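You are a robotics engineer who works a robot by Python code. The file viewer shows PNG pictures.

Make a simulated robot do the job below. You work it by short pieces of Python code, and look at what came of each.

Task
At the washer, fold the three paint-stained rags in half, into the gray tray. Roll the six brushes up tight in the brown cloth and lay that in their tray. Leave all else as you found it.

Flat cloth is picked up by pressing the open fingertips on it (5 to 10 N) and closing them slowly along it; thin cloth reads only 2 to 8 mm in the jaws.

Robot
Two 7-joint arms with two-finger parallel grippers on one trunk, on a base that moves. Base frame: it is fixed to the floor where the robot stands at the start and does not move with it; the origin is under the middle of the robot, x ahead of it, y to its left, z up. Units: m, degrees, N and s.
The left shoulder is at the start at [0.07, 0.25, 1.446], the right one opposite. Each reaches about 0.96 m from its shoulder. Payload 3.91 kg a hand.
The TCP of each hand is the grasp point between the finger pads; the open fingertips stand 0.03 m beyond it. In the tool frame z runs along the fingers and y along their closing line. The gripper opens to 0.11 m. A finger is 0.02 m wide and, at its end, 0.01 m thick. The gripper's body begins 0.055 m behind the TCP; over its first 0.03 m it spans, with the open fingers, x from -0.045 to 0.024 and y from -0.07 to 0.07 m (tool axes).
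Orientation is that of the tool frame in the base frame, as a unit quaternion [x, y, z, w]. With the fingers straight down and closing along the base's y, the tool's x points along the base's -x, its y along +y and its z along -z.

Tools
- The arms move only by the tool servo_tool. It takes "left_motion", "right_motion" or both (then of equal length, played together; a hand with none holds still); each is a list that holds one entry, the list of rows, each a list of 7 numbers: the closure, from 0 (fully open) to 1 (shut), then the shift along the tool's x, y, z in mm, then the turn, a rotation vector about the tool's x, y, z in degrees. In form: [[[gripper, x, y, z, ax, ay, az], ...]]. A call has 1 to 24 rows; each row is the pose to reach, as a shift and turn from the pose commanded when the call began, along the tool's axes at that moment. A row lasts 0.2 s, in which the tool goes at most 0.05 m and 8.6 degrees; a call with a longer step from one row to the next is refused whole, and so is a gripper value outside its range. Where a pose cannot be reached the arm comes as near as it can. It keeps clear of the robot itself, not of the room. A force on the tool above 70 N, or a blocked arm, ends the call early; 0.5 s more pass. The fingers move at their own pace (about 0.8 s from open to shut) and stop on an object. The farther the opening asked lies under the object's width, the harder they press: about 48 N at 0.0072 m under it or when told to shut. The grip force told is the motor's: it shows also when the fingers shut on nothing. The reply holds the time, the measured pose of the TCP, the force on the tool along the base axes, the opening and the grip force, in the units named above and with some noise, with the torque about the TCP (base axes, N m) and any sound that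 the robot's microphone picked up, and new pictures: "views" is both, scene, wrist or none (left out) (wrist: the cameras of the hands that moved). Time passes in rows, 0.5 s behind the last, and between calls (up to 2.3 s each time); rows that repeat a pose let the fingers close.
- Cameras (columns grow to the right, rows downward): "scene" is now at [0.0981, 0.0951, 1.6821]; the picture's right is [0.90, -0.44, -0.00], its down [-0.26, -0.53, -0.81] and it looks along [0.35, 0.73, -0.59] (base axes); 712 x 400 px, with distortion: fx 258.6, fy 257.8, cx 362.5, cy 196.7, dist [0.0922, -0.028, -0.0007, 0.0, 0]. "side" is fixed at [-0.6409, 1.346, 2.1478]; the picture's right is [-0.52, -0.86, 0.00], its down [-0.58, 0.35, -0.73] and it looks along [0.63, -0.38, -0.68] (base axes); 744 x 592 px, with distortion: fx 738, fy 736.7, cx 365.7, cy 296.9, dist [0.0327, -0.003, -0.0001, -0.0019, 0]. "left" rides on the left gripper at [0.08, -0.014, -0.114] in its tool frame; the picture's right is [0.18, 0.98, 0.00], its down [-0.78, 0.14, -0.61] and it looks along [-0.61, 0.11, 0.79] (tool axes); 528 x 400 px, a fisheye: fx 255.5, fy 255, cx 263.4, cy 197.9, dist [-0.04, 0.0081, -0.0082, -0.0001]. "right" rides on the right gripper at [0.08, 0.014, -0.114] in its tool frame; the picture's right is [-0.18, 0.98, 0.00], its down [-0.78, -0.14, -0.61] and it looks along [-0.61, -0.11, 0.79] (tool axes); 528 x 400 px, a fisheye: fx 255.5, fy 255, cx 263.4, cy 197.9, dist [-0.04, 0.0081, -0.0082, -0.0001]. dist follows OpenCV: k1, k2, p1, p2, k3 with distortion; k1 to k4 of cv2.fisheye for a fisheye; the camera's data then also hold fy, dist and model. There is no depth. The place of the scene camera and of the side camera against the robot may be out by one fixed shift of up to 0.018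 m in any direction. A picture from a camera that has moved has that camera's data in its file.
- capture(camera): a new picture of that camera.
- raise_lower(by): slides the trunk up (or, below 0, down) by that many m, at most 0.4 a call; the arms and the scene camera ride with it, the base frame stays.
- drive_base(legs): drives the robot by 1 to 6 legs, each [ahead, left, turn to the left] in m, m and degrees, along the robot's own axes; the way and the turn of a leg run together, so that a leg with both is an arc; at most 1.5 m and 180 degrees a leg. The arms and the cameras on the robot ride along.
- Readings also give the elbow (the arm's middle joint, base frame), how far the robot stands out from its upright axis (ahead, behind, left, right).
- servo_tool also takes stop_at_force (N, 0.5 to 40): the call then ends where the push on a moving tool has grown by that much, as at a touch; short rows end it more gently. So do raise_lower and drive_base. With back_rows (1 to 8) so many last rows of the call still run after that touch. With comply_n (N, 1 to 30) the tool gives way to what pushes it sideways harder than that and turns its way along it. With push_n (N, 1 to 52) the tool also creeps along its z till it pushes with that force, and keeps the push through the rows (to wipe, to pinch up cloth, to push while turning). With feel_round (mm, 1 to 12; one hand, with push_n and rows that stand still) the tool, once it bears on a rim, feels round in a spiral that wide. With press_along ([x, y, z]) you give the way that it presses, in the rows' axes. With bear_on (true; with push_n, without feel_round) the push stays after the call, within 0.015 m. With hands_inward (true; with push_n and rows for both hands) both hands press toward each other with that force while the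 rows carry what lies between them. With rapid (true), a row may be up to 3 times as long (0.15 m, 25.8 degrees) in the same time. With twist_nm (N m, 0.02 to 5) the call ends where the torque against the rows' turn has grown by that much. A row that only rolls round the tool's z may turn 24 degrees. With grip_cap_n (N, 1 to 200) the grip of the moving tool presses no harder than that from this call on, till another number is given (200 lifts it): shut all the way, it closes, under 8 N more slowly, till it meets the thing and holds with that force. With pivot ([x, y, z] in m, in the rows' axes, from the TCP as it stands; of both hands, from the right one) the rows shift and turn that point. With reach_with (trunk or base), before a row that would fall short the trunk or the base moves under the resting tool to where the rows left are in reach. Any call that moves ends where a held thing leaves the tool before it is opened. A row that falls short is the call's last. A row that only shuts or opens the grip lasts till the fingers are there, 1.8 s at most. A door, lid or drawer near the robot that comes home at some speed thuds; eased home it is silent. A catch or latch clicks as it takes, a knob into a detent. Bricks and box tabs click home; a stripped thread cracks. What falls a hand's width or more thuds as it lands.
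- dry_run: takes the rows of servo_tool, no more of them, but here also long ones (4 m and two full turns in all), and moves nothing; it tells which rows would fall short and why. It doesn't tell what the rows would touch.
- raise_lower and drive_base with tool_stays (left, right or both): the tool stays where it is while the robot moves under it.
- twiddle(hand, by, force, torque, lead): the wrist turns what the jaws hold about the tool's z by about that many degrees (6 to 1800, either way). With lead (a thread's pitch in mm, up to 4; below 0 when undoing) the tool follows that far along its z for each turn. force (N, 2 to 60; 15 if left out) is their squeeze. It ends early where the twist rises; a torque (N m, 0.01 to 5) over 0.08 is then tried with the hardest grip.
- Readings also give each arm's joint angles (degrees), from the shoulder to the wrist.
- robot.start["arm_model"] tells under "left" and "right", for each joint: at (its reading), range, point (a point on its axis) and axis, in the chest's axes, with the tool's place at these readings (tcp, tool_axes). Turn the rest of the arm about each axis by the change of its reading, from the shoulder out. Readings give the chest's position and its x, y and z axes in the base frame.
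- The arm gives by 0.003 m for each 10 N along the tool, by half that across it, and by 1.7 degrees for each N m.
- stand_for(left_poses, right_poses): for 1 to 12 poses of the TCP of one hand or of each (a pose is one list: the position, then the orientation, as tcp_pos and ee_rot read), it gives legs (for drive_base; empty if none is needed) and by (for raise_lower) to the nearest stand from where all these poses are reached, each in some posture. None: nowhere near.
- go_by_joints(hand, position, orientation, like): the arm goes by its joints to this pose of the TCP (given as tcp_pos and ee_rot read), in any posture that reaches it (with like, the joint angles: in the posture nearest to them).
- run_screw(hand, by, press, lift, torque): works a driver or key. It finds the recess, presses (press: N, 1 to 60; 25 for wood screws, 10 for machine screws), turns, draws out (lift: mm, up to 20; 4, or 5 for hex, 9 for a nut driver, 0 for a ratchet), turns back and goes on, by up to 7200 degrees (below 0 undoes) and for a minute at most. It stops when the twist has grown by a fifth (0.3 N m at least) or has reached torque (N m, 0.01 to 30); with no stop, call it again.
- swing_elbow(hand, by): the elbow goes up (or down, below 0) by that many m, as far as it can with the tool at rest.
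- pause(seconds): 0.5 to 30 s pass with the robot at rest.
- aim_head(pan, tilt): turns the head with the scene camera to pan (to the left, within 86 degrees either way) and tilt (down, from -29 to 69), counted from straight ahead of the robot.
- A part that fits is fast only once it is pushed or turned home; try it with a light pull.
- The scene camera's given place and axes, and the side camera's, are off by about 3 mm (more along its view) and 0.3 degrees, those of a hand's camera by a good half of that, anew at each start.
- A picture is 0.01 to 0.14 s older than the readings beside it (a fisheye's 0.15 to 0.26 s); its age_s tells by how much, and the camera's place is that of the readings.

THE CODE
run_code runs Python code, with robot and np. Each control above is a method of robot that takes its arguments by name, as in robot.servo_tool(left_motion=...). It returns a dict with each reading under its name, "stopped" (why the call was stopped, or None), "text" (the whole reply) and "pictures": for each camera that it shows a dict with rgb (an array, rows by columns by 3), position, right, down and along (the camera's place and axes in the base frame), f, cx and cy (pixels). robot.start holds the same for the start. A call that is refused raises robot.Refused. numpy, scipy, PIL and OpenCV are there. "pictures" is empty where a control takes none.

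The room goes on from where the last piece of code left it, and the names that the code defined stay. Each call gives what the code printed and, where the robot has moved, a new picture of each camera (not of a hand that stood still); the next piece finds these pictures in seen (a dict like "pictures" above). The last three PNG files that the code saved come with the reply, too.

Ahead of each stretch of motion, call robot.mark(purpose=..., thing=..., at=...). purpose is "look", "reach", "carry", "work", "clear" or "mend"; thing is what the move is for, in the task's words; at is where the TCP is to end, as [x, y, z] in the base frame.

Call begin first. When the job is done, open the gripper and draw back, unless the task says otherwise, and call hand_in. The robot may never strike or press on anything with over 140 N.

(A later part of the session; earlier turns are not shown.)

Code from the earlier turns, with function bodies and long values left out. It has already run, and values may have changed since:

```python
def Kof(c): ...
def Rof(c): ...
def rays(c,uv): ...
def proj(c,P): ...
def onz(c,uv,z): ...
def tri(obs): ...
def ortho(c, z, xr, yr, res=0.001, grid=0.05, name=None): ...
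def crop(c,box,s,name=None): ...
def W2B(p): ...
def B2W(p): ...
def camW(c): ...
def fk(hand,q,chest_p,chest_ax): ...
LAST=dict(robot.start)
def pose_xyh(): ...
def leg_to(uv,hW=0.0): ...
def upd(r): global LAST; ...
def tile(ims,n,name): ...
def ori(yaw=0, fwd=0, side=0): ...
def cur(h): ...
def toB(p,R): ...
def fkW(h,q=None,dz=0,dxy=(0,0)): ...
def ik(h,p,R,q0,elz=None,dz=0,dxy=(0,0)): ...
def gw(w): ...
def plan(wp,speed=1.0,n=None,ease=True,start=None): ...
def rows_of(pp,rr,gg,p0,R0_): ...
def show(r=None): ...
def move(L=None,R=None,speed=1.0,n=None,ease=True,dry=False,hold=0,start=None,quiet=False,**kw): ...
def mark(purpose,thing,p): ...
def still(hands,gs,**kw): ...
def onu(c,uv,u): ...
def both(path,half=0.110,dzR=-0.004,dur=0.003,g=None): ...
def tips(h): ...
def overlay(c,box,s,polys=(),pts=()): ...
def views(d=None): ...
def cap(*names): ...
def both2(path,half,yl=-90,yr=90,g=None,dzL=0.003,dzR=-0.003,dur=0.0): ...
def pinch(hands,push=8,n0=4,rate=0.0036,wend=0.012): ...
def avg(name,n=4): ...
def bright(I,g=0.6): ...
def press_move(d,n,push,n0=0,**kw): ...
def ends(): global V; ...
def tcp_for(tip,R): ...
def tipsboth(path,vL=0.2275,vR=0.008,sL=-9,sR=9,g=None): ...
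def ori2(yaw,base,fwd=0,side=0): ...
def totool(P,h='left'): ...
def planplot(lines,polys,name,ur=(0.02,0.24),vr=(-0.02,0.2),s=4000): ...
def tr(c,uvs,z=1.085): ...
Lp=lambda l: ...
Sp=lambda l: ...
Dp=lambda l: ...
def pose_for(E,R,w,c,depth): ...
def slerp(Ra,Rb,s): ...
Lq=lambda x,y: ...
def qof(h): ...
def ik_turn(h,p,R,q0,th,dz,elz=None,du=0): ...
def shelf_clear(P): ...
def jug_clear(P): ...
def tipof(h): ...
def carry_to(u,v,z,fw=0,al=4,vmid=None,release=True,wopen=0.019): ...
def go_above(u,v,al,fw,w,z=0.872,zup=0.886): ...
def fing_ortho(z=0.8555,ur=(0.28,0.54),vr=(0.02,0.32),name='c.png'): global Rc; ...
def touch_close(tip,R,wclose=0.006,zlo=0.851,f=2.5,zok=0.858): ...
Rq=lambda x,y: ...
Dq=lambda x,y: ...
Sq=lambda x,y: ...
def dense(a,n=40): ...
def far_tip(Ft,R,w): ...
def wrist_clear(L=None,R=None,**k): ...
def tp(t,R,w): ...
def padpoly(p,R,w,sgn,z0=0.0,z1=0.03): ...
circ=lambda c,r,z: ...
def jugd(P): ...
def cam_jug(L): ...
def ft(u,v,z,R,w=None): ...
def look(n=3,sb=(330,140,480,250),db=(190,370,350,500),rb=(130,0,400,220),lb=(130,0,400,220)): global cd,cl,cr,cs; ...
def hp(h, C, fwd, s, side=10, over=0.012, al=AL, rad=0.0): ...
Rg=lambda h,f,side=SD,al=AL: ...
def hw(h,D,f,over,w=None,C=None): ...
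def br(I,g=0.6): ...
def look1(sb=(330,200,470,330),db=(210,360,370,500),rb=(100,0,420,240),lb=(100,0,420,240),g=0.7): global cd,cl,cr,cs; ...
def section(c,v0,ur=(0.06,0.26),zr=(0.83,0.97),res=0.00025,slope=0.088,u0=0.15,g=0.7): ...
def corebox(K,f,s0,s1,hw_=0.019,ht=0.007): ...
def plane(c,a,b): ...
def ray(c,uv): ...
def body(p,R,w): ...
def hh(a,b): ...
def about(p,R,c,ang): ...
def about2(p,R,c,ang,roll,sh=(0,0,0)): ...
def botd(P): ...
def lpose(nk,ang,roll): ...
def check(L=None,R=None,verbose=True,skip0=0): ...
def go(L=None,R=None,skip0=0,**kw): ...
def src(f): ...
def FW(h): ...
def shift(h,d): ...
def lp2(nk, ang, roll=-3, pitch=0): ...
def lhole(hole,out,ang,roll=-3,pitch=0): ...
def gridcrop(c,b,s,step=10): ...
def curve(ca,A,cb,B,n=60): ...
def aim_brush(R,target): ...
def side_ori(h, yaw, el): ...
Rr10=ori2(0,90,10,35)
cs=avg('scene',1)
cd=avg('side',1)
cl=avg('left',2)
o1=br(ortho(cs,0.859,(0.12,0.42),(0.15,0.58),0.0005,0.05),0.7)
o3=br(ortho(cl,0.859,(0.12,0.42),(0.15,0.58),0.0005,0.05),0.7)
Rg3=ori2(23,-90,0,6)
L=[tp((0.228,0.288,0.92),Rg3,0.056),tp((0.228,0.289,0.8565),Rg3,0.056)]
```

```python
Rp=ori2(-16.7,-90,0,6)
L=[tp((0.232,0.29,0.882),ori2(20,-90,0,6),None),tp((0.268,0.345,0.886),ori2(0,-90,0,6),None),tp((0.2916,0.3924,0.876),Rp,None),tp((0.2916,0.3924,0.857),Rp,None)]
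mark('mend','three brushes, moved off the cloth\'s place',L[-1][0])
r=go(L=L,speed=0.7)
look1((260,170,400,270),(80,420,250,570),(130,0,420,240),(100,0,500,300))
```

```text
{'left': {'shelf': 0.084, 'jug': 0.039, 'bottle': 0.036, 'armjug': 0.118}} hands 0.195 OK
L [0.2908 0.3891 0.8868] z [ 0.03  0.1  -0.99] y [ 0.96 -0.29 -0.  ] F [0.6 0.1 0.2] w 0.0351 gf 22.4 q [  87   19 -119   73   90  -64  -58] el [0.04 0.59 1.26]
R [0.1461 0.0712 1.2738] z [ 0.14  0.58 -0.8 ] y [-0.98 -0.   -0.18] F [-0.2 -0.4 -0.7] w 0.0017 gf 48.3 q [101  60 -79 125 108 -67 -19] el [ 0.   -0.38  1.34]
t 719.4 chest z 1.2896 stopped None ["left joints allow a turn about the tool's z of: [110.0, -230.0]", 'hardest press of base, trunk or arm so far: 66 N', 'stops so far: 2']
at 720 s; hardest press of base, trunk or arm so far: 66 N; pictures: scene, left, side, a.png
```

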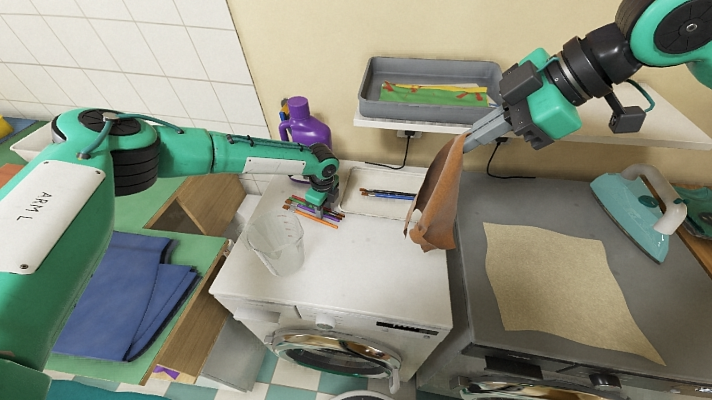

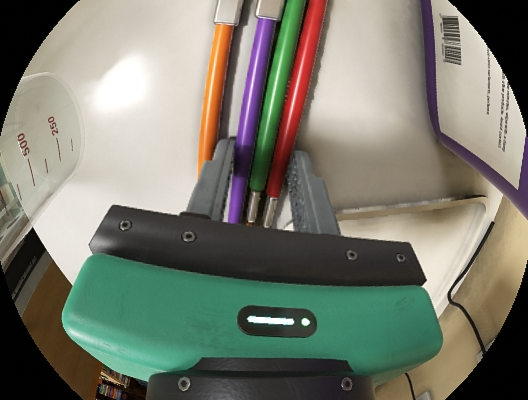

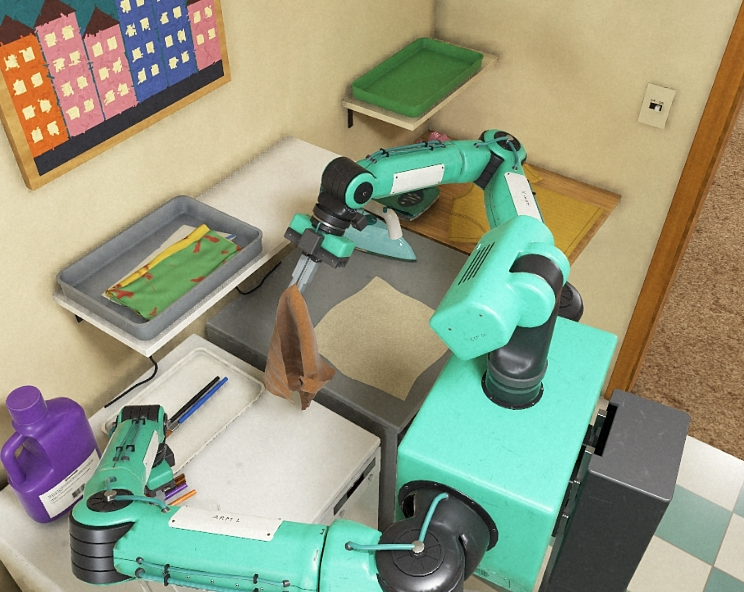

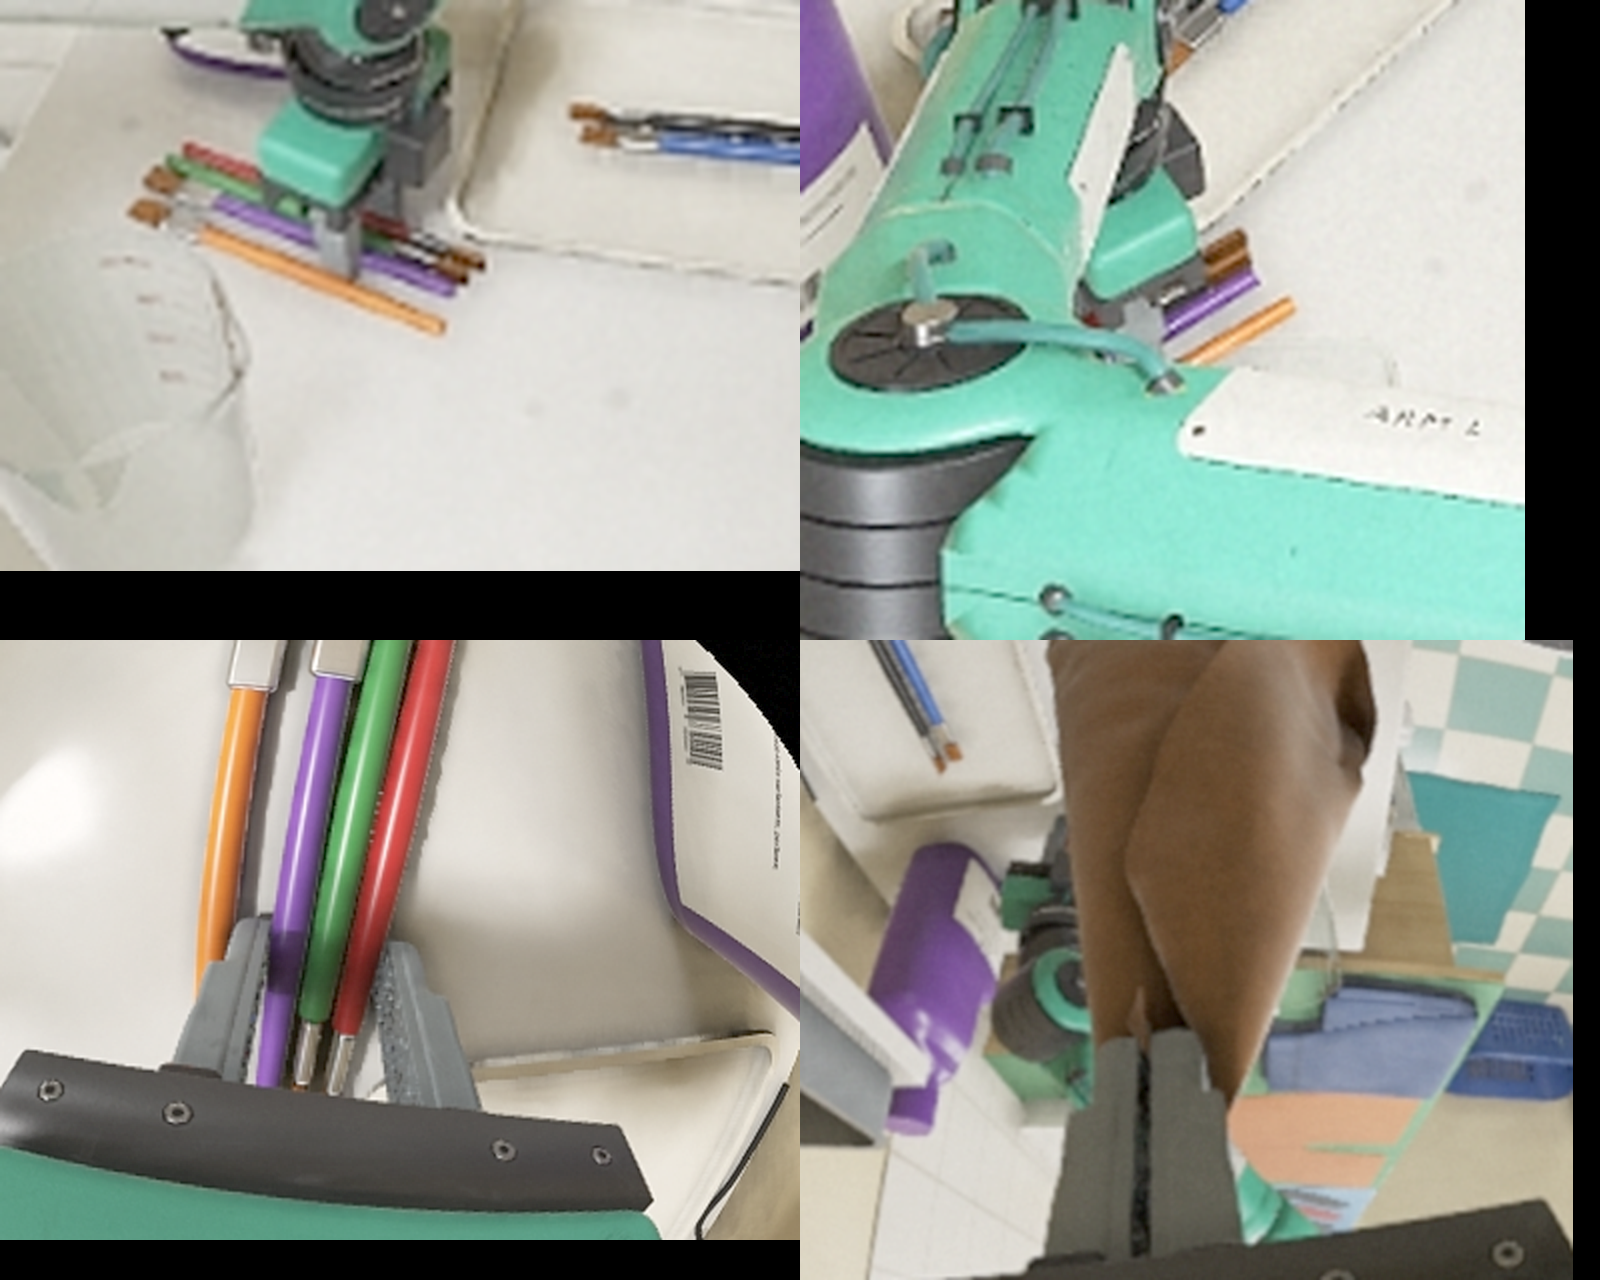

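```python
cs=avg('scene',4); cd=avg('side',4)
tile([gridcrop(cs,(390,170,475,262),10),gridcrop(cd,(255,330,345,420),10)],2,'a.png')
print(tri([(cs,(404.5,237)),(cd,(292,400))]))
```

```text
(array([0.1265, 0.146 , 1.0216]), [0.0056, 0.0056])
at 723 s; hardest press of base, trunk or arm so far: 66 N; pictures: a.png
```

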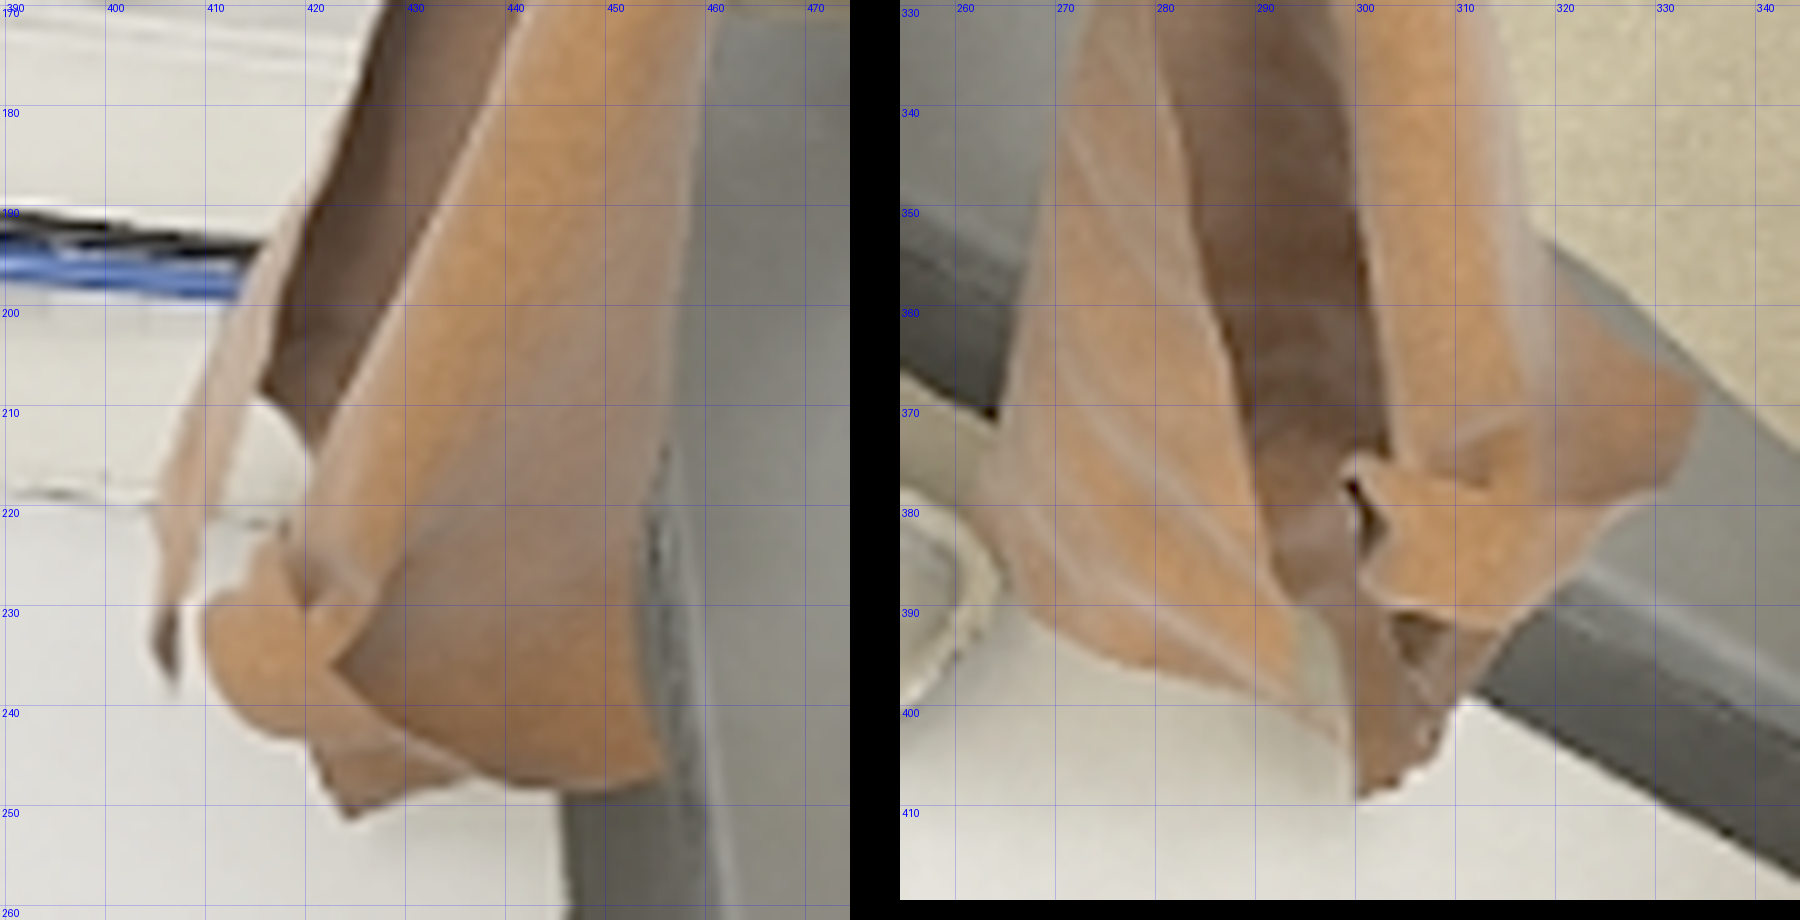

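```python
tr=tipof('right')
for nm,a,b in (('free corner',(407,238),(299,405)),('bottom',(424.5,251.5),(300.5,409)),('right bulge',(456,247),(334,370)),('knot',(420,230),(313,378)),('wing fold',(414,207),(264,383))):
    x=tri([(cs,a),(cd,b)]); print(nm,x,round(float(np.linalg.norm(x[0]-tr)),3))
print(tr)
```

```text
free corner (array([0.1182, 0.1419, 1.0178]), [0.0019, 0.0019]) 0.24
bottom (array([0.167 , 0.0819, 0.901 ]), [0.0034, 0.0034]) 0.349
right bulge (array([0.105 , 0.0426, 1.0321]), [0.001, 0.001]) 0.227
knot (array([0.0895, 0.1261, 1.0981]), [0.0008, 0.0008]) 0.168
wing fold (array([0.2233, 0.1256, 0.9997]), [0.0035, 0.0035]) 0.263
[0.1504 0.0885 1.2497]
at 723 s; hardest press of base, trunk or arm so far: 66 N; pictures: none, as the robot has not moved
```

```python
mark('clear','three brushes',(0.28,0.38,0.95))
r=still(['left'],[gw(0.041)],grip_cap_n=200)
Rv=side_ori('left',10,28)
L=[tp((0.2916,0.3924,0.89),Rp,0.042),tp((0.27,0.36,1.0),slerp(Rp,Rv,0.3),0.05),tp((0.19,0.29,1.1),slerp(Rp,Rv,0.8),0.06),tp((0.115,0.235,1.115),Rv,0.06)]
mark('mend','knot in the brown cloth',L[-1][0])
r=go(L=L,speed=1.0)
cl=avg('left',3); cr=avg('right',2); cs=avg('scene',1); cd=avg('side',1)
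tile([gridcrop(cl,(140,10,400,250),3.8,20),gridcrop(cr,(200,0,420,200),4,20)],2,'a.png')
```

```text
L [0.2908 0.3895 0.8869] z [ 0.03  0.1  -0.99] y [ 0.96 -0.29  0.  ] F [ 0.4 -0.1 -0.4] w 0.0412 gf 0.0 q [  87   19 -119   74   90  -63  -58] el [0.04 0.59 1.26]
R [0.1463 0.0712 1.2737] z [ 0.14  0.58 -0.8 ] y [-0.98 -0.   -0.18] F [ 0.  -0.4 -0.8] w 0.0017 gf 47.8 q [101  60 -79 125 108 -67 -19] el [ 0.   -0.38  1.34]
t 724.1 chest z 1.2896 stopped None ["left joints allow a turn about the tool's z of: [110.0, -230.0]", 'hardest press of base, trunk or arm so far: 66 N', 'stops so far: 2']
{'left': {'shelf': 0.098, 'jug': 0.051, 'bottle': 0.037, 'armjug': 0.143}} hands 0.188 OK
L [0.1109 0.2621 1.1302] z [ 0.15 -0.87 -0.47] y [ 0.99  0.17 -0.  ] F [ 1.7  0.4 -0.8] w 0.06 gf 0.0 q [ 86  50 -96 122 115 -26 -37] el [-0.1   0.75  1.27]
R [0.1466 0.0717 1.2737] z [ 0.14  0.58 -0.8 ] y [-0.98 -0.   -0.18] F [ 0.1 -0.2 -0.8] w 0.0017 gf 47.5 q [102  60 -79 124 108 -67 -19] el [ 0.   -0.38  1.33]
t 727.1 chest z 1.2873 stopped None ["left joints allow a turn about the tool's z of: [140.0, -250.0]", 'hardest press of base, trunk or arm so far: 66 N', 'stops so far: 2']
at 727 s; hardest press of base, trunk or arm so far: 66 N; pictures: scene, left, side, a.png
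```

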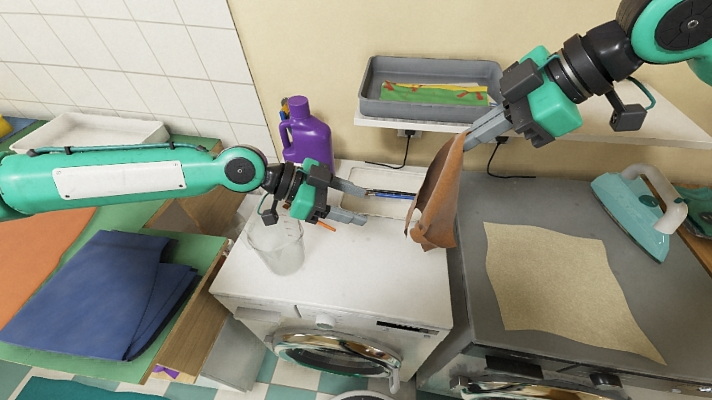

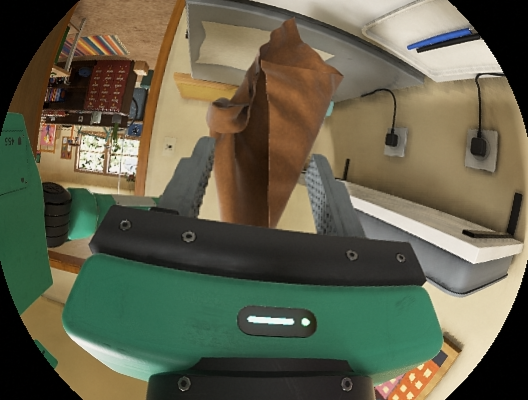

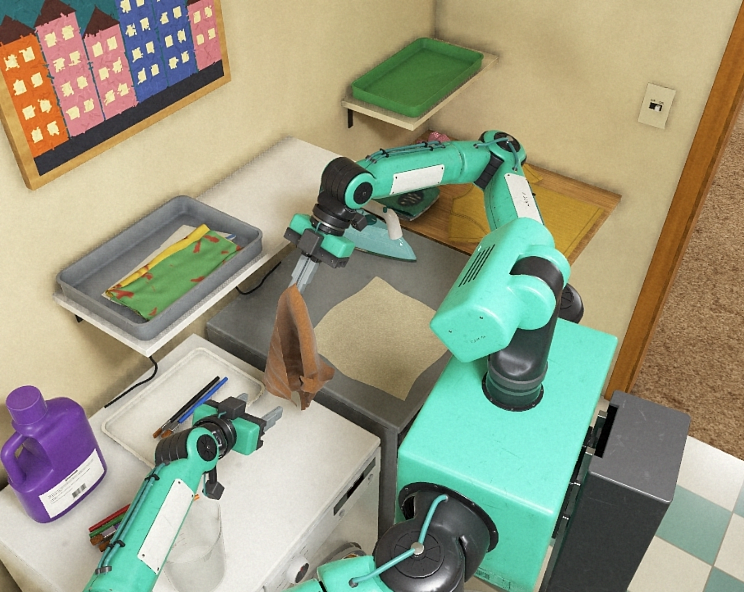

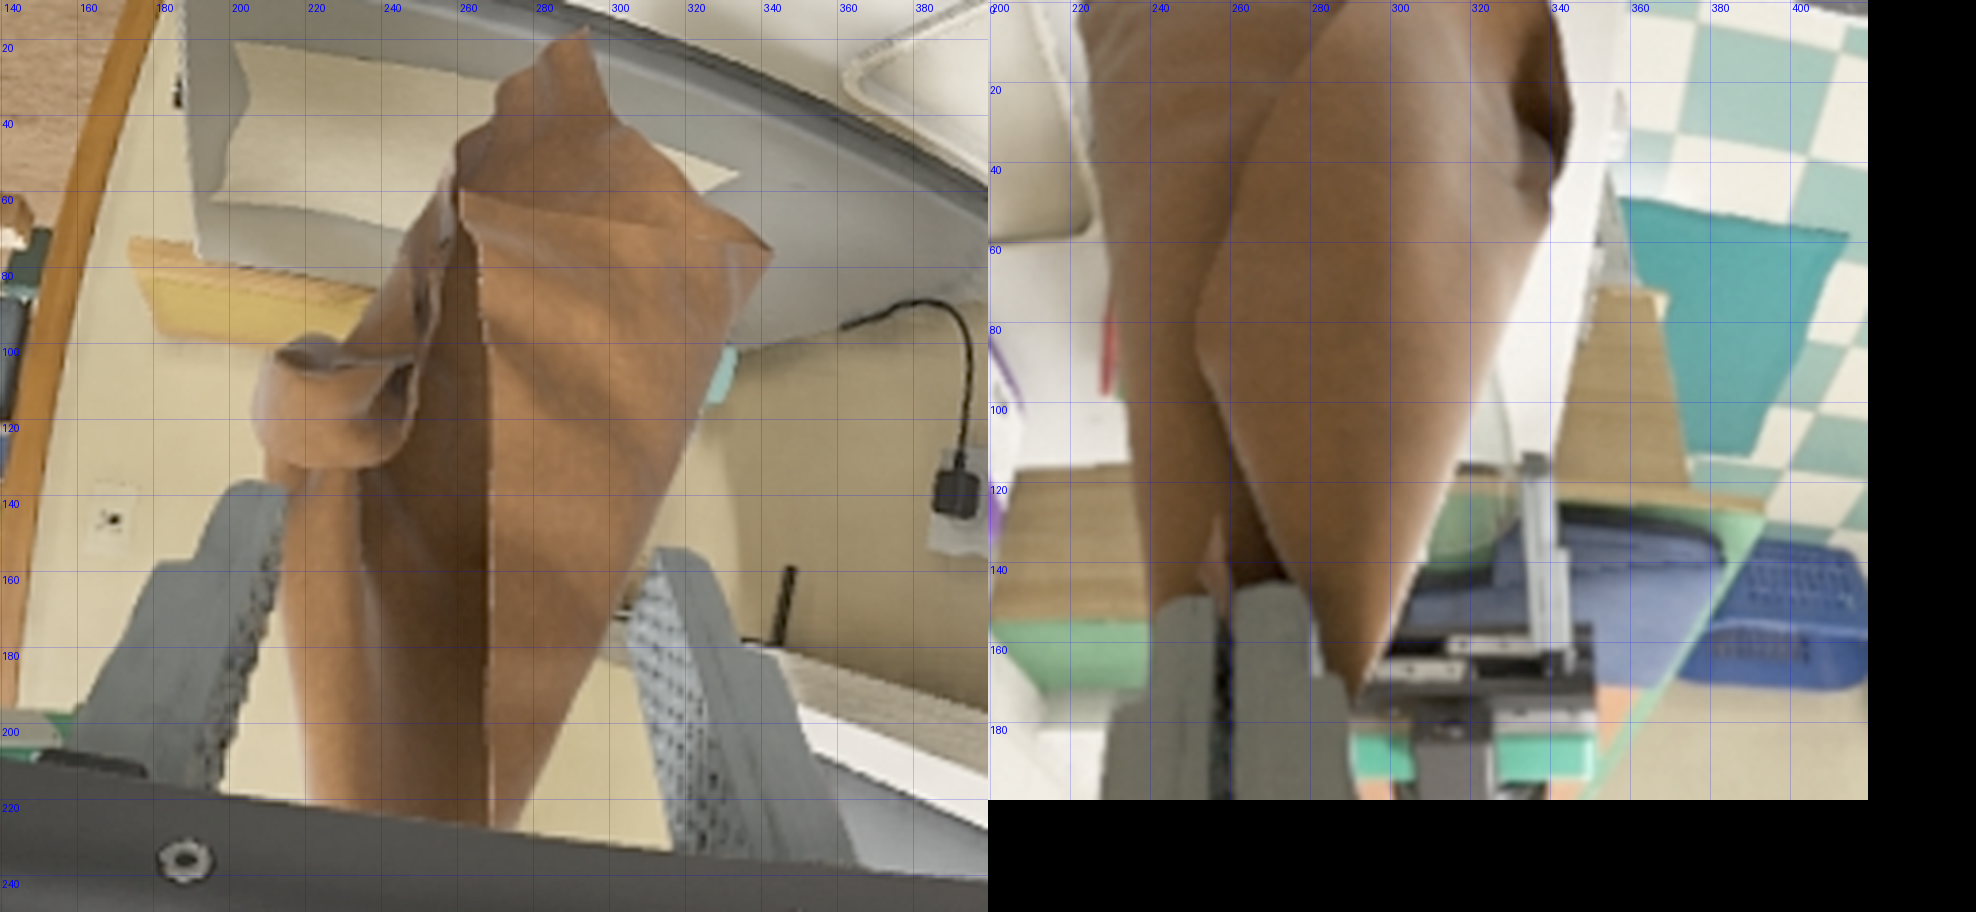

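```python
cl=avg('left',6)
A=br(crop(cl,(195,10,350,175),6.5),0.6).rotate(180)
from PIL import ImageEnhance
B=ImageEnhance.Contrast(br(crop(cl,(200,40,280,150),10),0.6)).enhance(1.6).rotate(180)
tile([A,B],2,'a.png')
for nm,a,b in (('free corner',(407,238),(260,60)),('bottom',(424.5,251.5),(293,18)),('wing fold',(414,207),(343,76)),('cuff',(410,232),(225,120))):
    x=tri([(cs,a),(cl,b)]); print(nm,x,round(float(np.linalg.norm(x[0]-tr)),3))
for nm,a,b in (('free corner',(299,405),(260,60)),('bottom',(300.5,409),(293,18)),('wing fold',(264,383),(343,76)),('cuff top',(299,376),(240,131)),('cuff low',(314,392),(212,103))):
    x=tri([(cd,a),(cl,b)]); print(nm,x,round(float(np.linalg.norm(x[0]-tr)),3))
```

```text
free corner (array([0.1187, 0.1418, 1.0138]), [0.002, 0.002]) 0.244
bottom (array([0.1601, 0.0841, 0.9066]), [0.002, 0.002]) 0.343
wing fold (array([0.2277, 0.1241, 0.9949]), [0.0012, 0.0012]) 0.269
cuff (array([0.0915, 0.1436, 1.0831]), [0.0016, 0.0016]) 0.185
free corner (array([0.1181, 0.1399, 1.0122]), [0.0009, 0.0009]) 0.245
bottom (array([0.1626, 0.0874, 0.9113]), [0.0023, 0.0023]) 0.339
wing fold (array([0.2244, 0.1252, 0.9945]), [0.0015, 0.0015]) 0.268
cuff top (array([0.1138, 0.1342, 1.0933]), [0.0033, 0.0033]) 0.167
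cuff low (array([0.0802, 0.1343, 1.0691]), [0.0034, 0.0034]) 0.199
at 727 s; hardest press of base, trunk or arm so far: 66 N; pictures: none, as the robot has not moved
```

```python
A=br(crop(cl,(195,10,350,175),5.5),0.6).rotate(180)
B=ImageEnhance.Contrast(br(crop(cl,(200,40,280,150),8.2),0.6)).enhance(1.6).rotate(180)
tile([A,B],2,'a.png')
```

```text
at 727 s; hardest press of base, trunk or arm so far: 66 N; pictures: a.png
```

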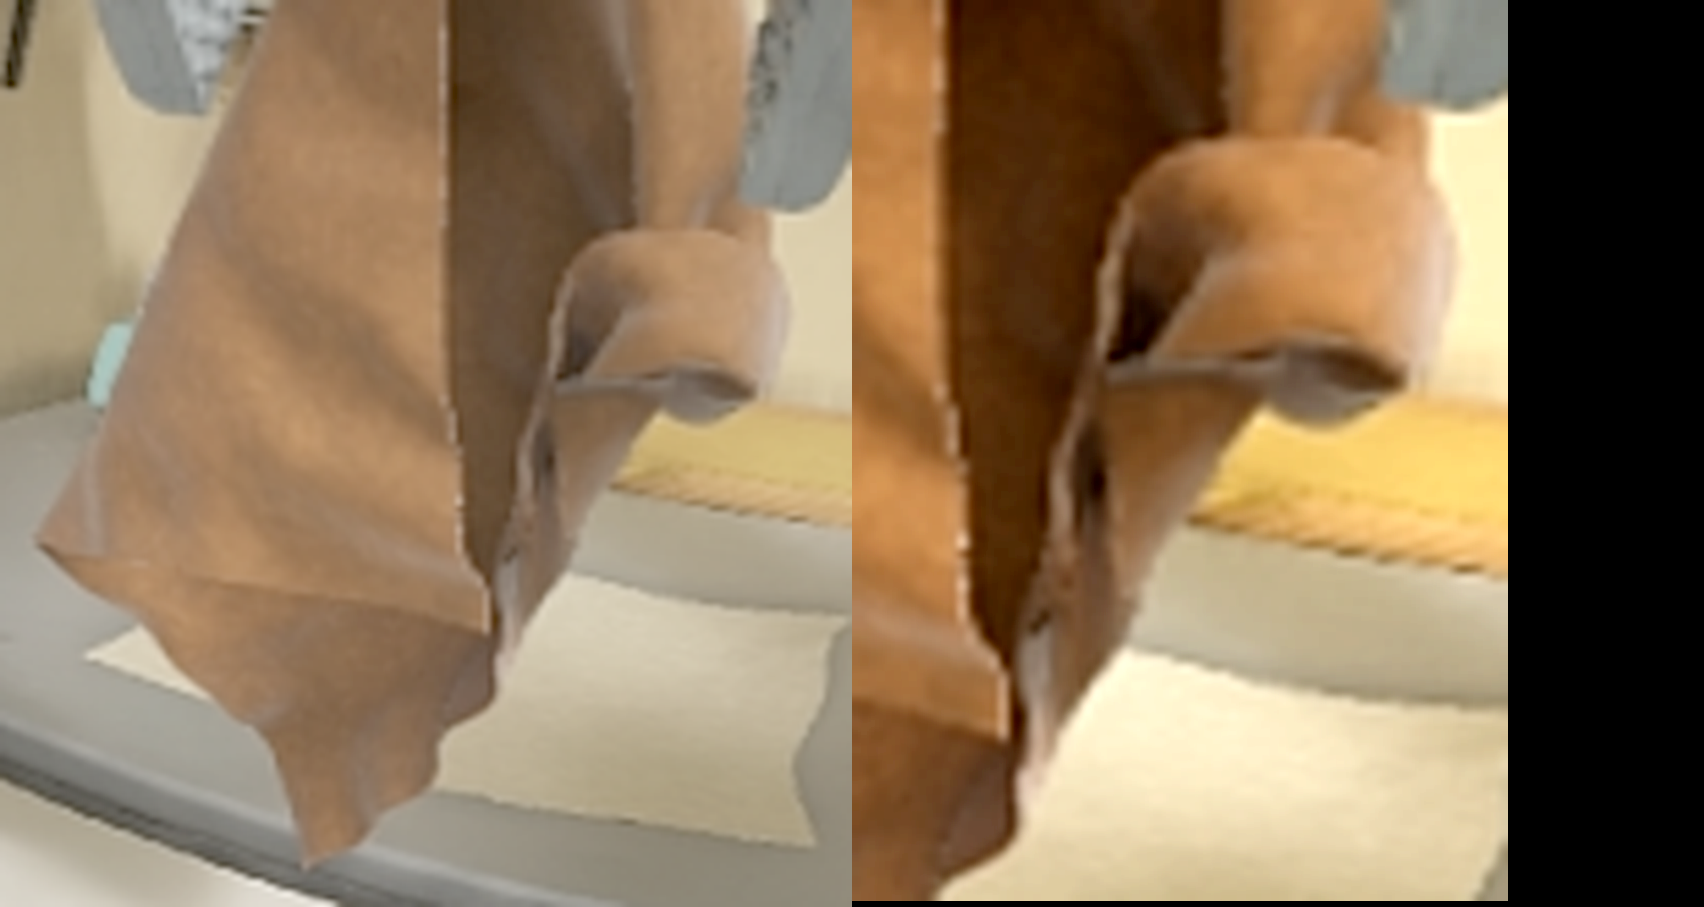

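```python
Rv2=side_ori('left',2,22)
L=[tp((0.098,0.18,1.097),Rv2,0.056),tp((0.094,0.126,1.074),Rv2,0.056)]
mark('mend','knot in the brown cloth',L[-1][0])
r=go(L=L,speed=0.6,quiet=True)
c1=avg('left',1)
r=still(['left'],[gw(0.04),gw(0.02),1.0])
if LAST['left_grip_force']<12: upd(robot.pause(seconds=0.5)); show()
cl=avg('left',1); cs=avg('scene',1); cd=avg('side',1)
tile([br(crop(c1,(170,30,360,240),3),0.6),br(crop(cl,(170,30,360,240),3),0.6),br(crop(cs,(370,150,480,270),5),0.7),br(crop(cd,(250,310,350,430),5),0.7)],2,'a.png')
```

```text
{'left': {'shelf': 0.209, 'jug': 0.045, 'bottle': 0.241, 'armjug': 0.159}} hands 0.139 OK
L [0.0939 0.1536 1.0853] z [ 0.04 -0.93 -0.38] y [ 1.    0.04 -0.  ] F [ 2.   0.1 -0.6] w 0.0029 gf 12.6 q [ 79  35 -98 117 113 -17 -41] el [-0.02  0.68  1.22]
R [0.1464 0.0712 1.2736] z [ 0.14  0.58 -0.8 ] y [-0.98 -0.   -0.18] F [-0.  -0.3 -0.7] w 0.0017 gf 48.4 q [101  60 -79 124 108 -67 -19] el [ 0.   -0.38  1.34]
t 735.2 chest z 1.2897 stopped None ["left joints allow a turn about the tool's z of: [140.0, -250.0]", 'hardest press of base, trunk or arm so far: 66 N', 'stops so far: 2']
at 735 s; hardest press of base, trunk or arm so far: 66 N; pictures: scene, left, side, a.png
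```

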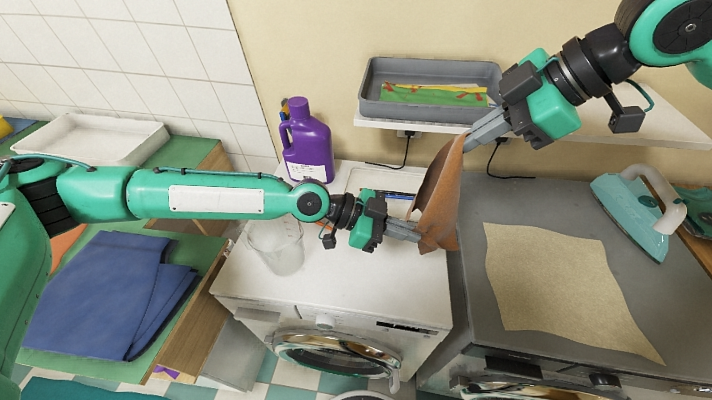

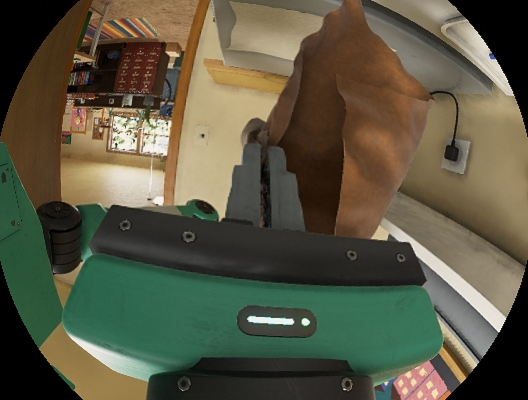

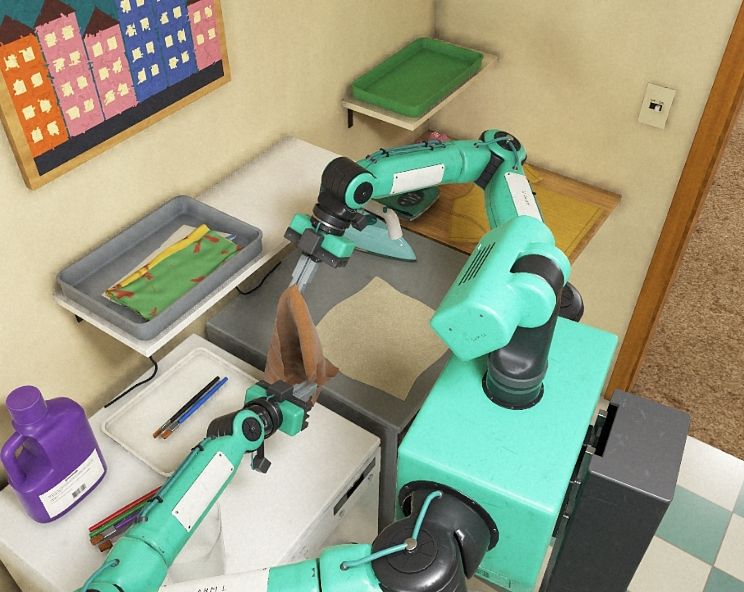

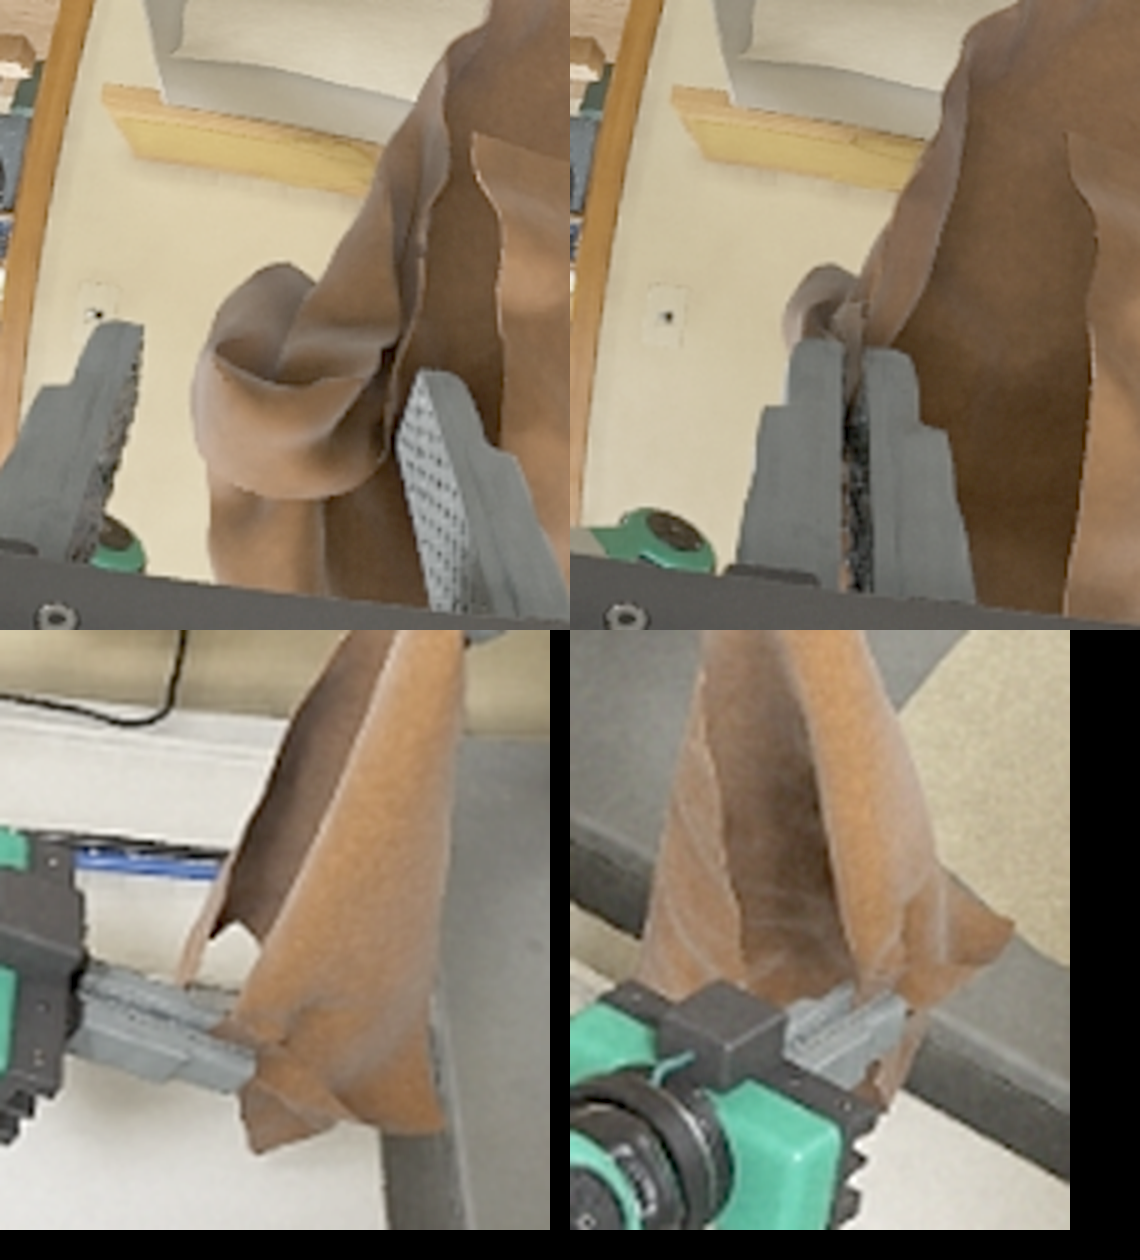

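```python
L=[tp((0.094,0.16,1.068),Rv2,None)]; R=[ft(0.165,0.0,1.275,Rr10)]
mark('mend','knot in the brown cloth',R[-1][0])
r=go(L=L,R=R,n=10,ease=False,stop_at_force=9)
print(np.linalg.norm(tipof('left')-tipof('right')))
look1((370,110,540,290),(240,250,380,430),(150,0,450,260),(170,0,420,220))
```

```text
{'left': {'shelf': 0.217, 'jug': 0.032, 'bottle': 0.258, 'armjug': 0.15}, 'right': {'shelf': 0.154, 'jug': 0.392, 'bottle': 0.41, 'armjug': 0.615}} hands 0.167 OK
L [0.0944 0.176  1.0826] z [ 0.03 -0.93 -0.36] y [ 1.    0.04 -0.  ] F [ 3.3 -2.8  4.6] w 0.0029 gf 12.3 q [ 75  38 -94 117 117 -21 -48] el [-0.05  0.7   1.2 ]
R [0.1567 0.0089 1.2892] z [ 0.14  0.57 -0.81] y [-0.99 -0.   -0.17] F [-1.6  2.6 -5.9] w 0.0017 gf 47.8 q [100  68 -76 122 113 -72 -28] el [-0.04 -0.41  1.33]
t 738.8 chest z 1.2904 stopped stopped in row 9 (left hand): the force on the tool changed by as much as was asked; the commanded pose now lies on the row's line, as far along as the tool got ["left joints allow a turn about the tool's z of: [130.0, -260.0]", "right joints allow a turn about the tool's z of: [200.0, -140.0]", 'hardest press of base, trunk or arm so far: 66 N', 'stops so far: 2', "stopped in row 9 (left hand): the force on the tool changed by as much as was asked; the commanded pose now lies on the row's line, as far along as the tool got"]
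0.2377582305726255
at 740 s; hardest press of base, trunk or arm so far: 66 N; pictures: scene, right, left, side, a.png
```

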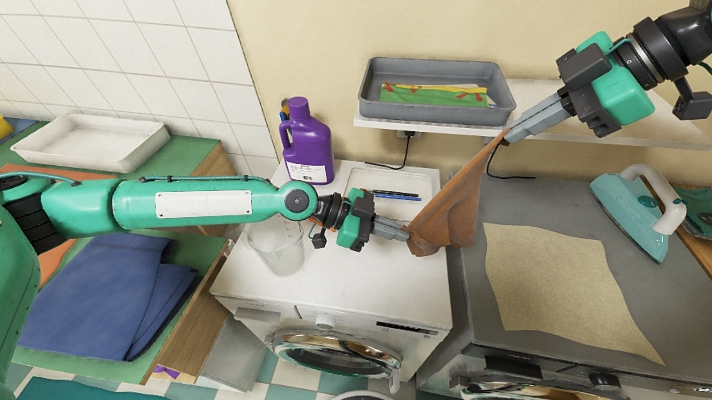

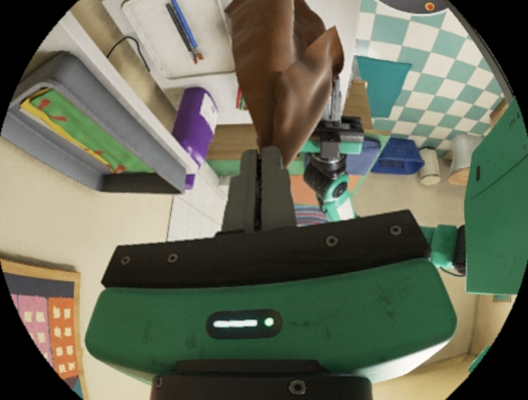

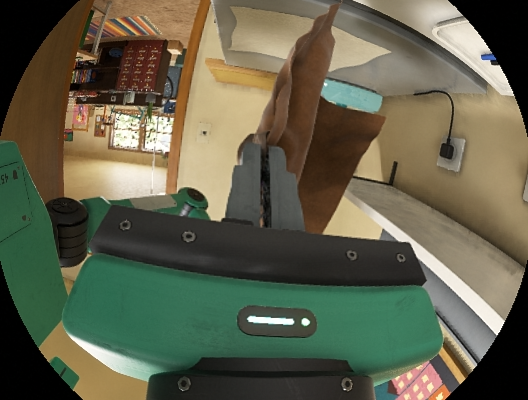

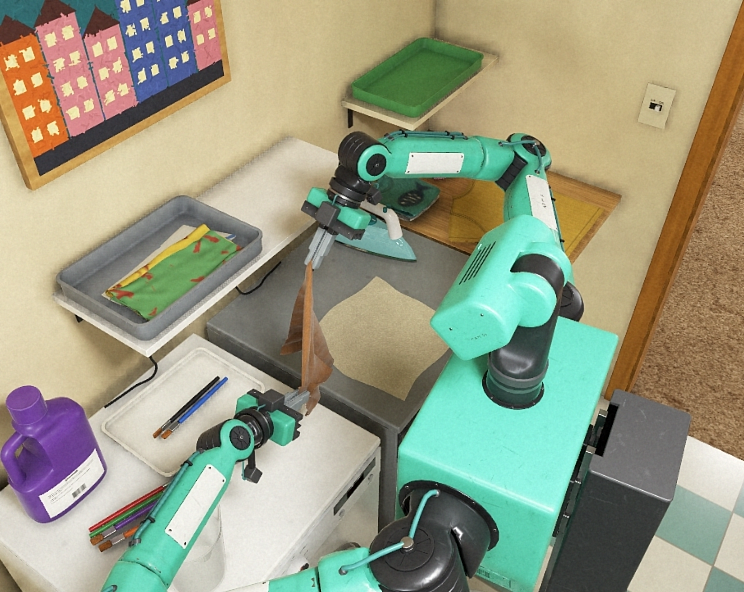

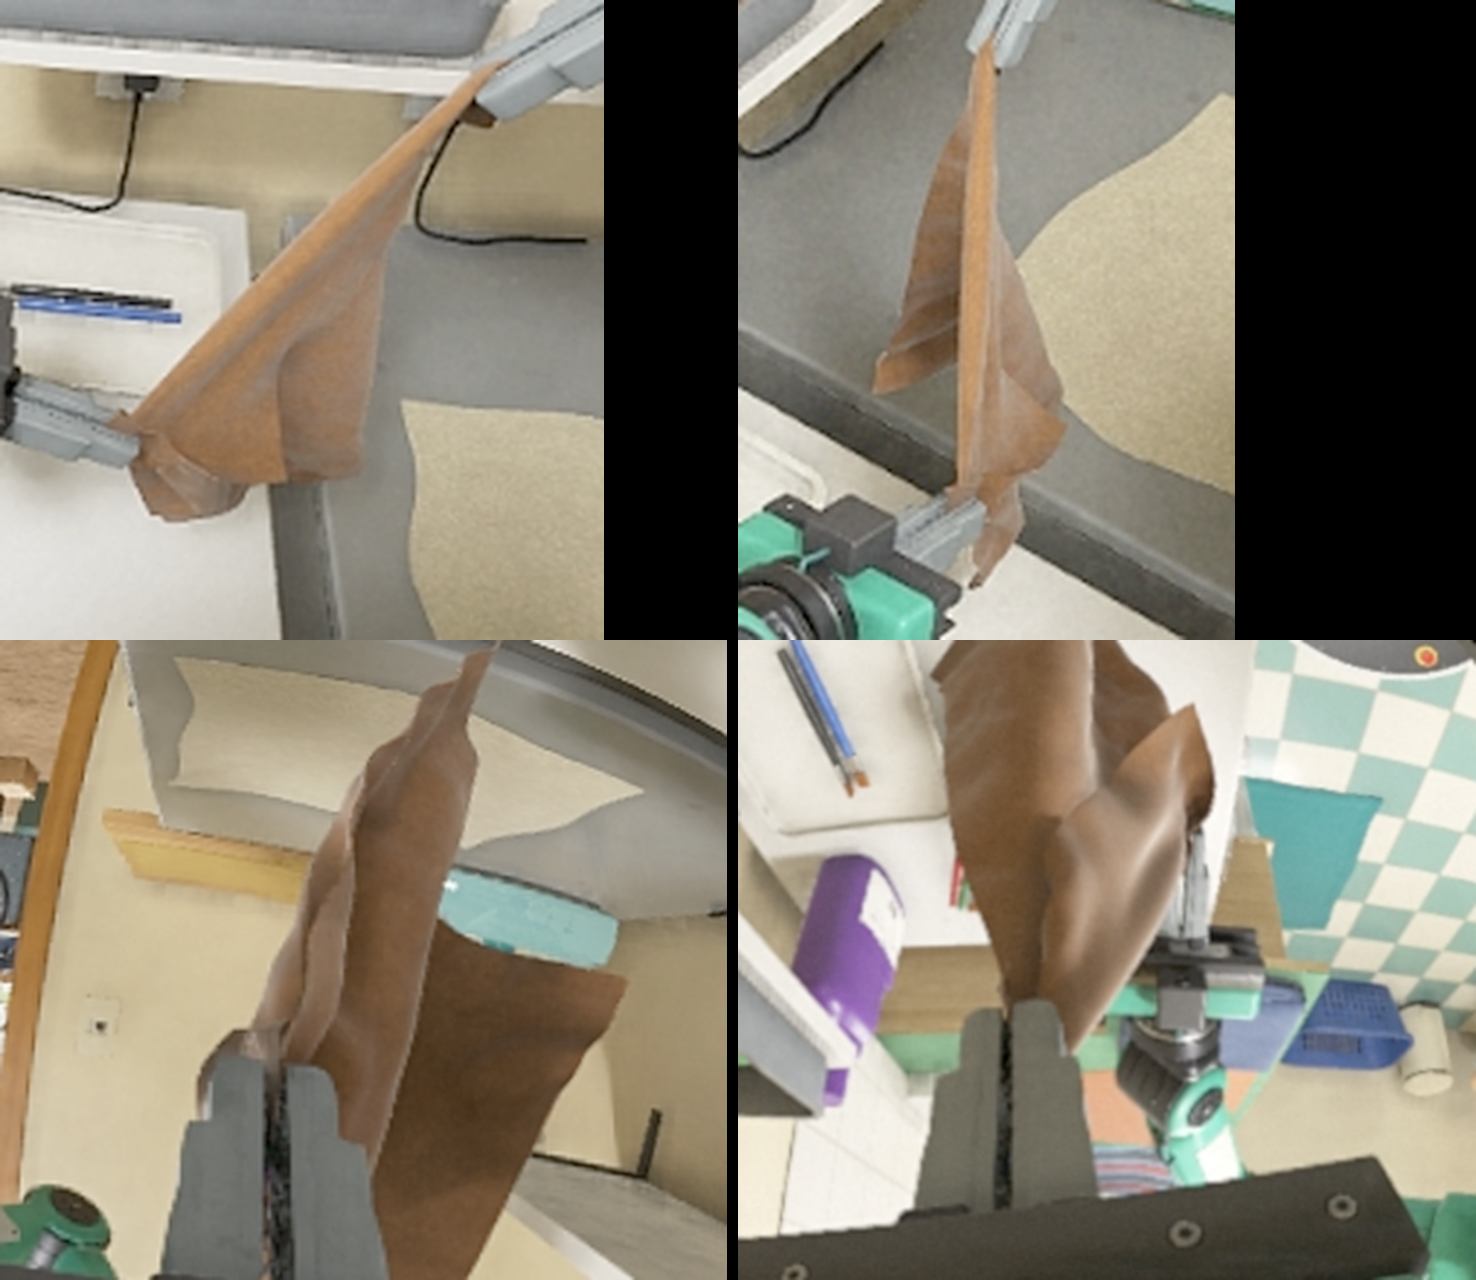

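```python
L=[tp((0.1,0.135,1.085),Rv2,None)]; R=[ft(0.155,0.06,1.27,Rr10)]
mark('mend','knot in the brown cloth',L[-1][0])
r=go(L=L,R=R,speed=0.8,quiet=True)
r=still(['left'],[gw(0.05)])
Rv3=side_ori('left',2,24)
r=go(L=[tp((0.1,0.19,1.105),Rv3,0.056)],R=[ft(0.155,0.055,1.3,Rr10)],speed=0.6,hold=3)
cl=avg('left',2); cs=avg('scene',2); cd=avg('side',2); cr=avg('right',1)
tile([br(crop(cl,(170,0,400,240),3),0.6).rotate(180),br(crop(cr,(170,0,400,200),3),0.6),br(crop(cs,(380,90,520,270),4),0.7),br(crop(cd,(250,250,360,420),4.2),0.7)],2,'a.png')
```

```text
{'left': {'shelf': 0.211, 'jug': 0.051, 'bottle': 0.262, 'armjug': 0.159}, 'right': {'shelf': 0.16, 'jug': 0.406, 'bottle': 0.419, 'armjug': 0.63}} hands 0.172 OK
L [0.0979 0.164  1.0942] z [ 0.02 -0.92 -0.38] y [ 1.    0.03 -0.  ] F [ 1.7  0.3 -0.3] w 0.0502 gf 0.1 q [ 78  36 -96 117 115 -21 -44] el [-0.03  0.69  1.22]
R [0.1501 0.0435 1.2967] z [ 0.15  0.58 -0.8 ] y [-0.98  0.01 -0.17] F [ 0.2 -0.4 -0.4] w 0.0017 gf 47.6 q [101  64 -75 123 111 -71 -22] el [-0.02 -0.39  1.33]
t 742.5 chest z 1.2904 stopped None ["left joints allow a turn about the tool's z of: [130.0, -250.0]", 'hardest press of base, trunk or arm so far: 66 N', 'stops so far: 2']
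{'left': {'shelf': 0.21, 'jug': 0.052, 'bottle': 0.243, 'armjug': 0.176}, 'right': {'shelf': 0.164, 'jug': 0.415, 'bottle': 0.425, 'armjug': 0.636}} hands 0.19 OK
L [0.0988 0.2171 1.1171] z [ 0.03 -0.91 -0.4 ] y [1.   0.04 0.  ] F [ 1.8 -0.1 -0.3] w 0.0563 gf 0.1 q [ 78  44 -92 120 120 -27 -48] el [-0.07  0.73  1.23]
R [0.151  0.0381 1.3247] z [ 0.14  0.57 -0.81] y [-0.98 -0.   -0.18] F [ 0.2 -0.3 -0.2] w 0.0017 gf 48.2 q [103  63 -74 121 114 -75 -22] el [-0.01 -0.39  1.34]
t 744.4 chest z 1.2908 stopped None ["left joints allow a turn about the tool's z of: [130.0, -250.0]", "right joints allow a turn about the tool's z of: [200.0, -150.0]", 'hardest press of base, trunk or arm so far: 66 N', 'stops so far: 2']
at 745 s; hardest press of base, trunk or arm so far: 66 N; pictures: scene, right, left, side, a.png
```

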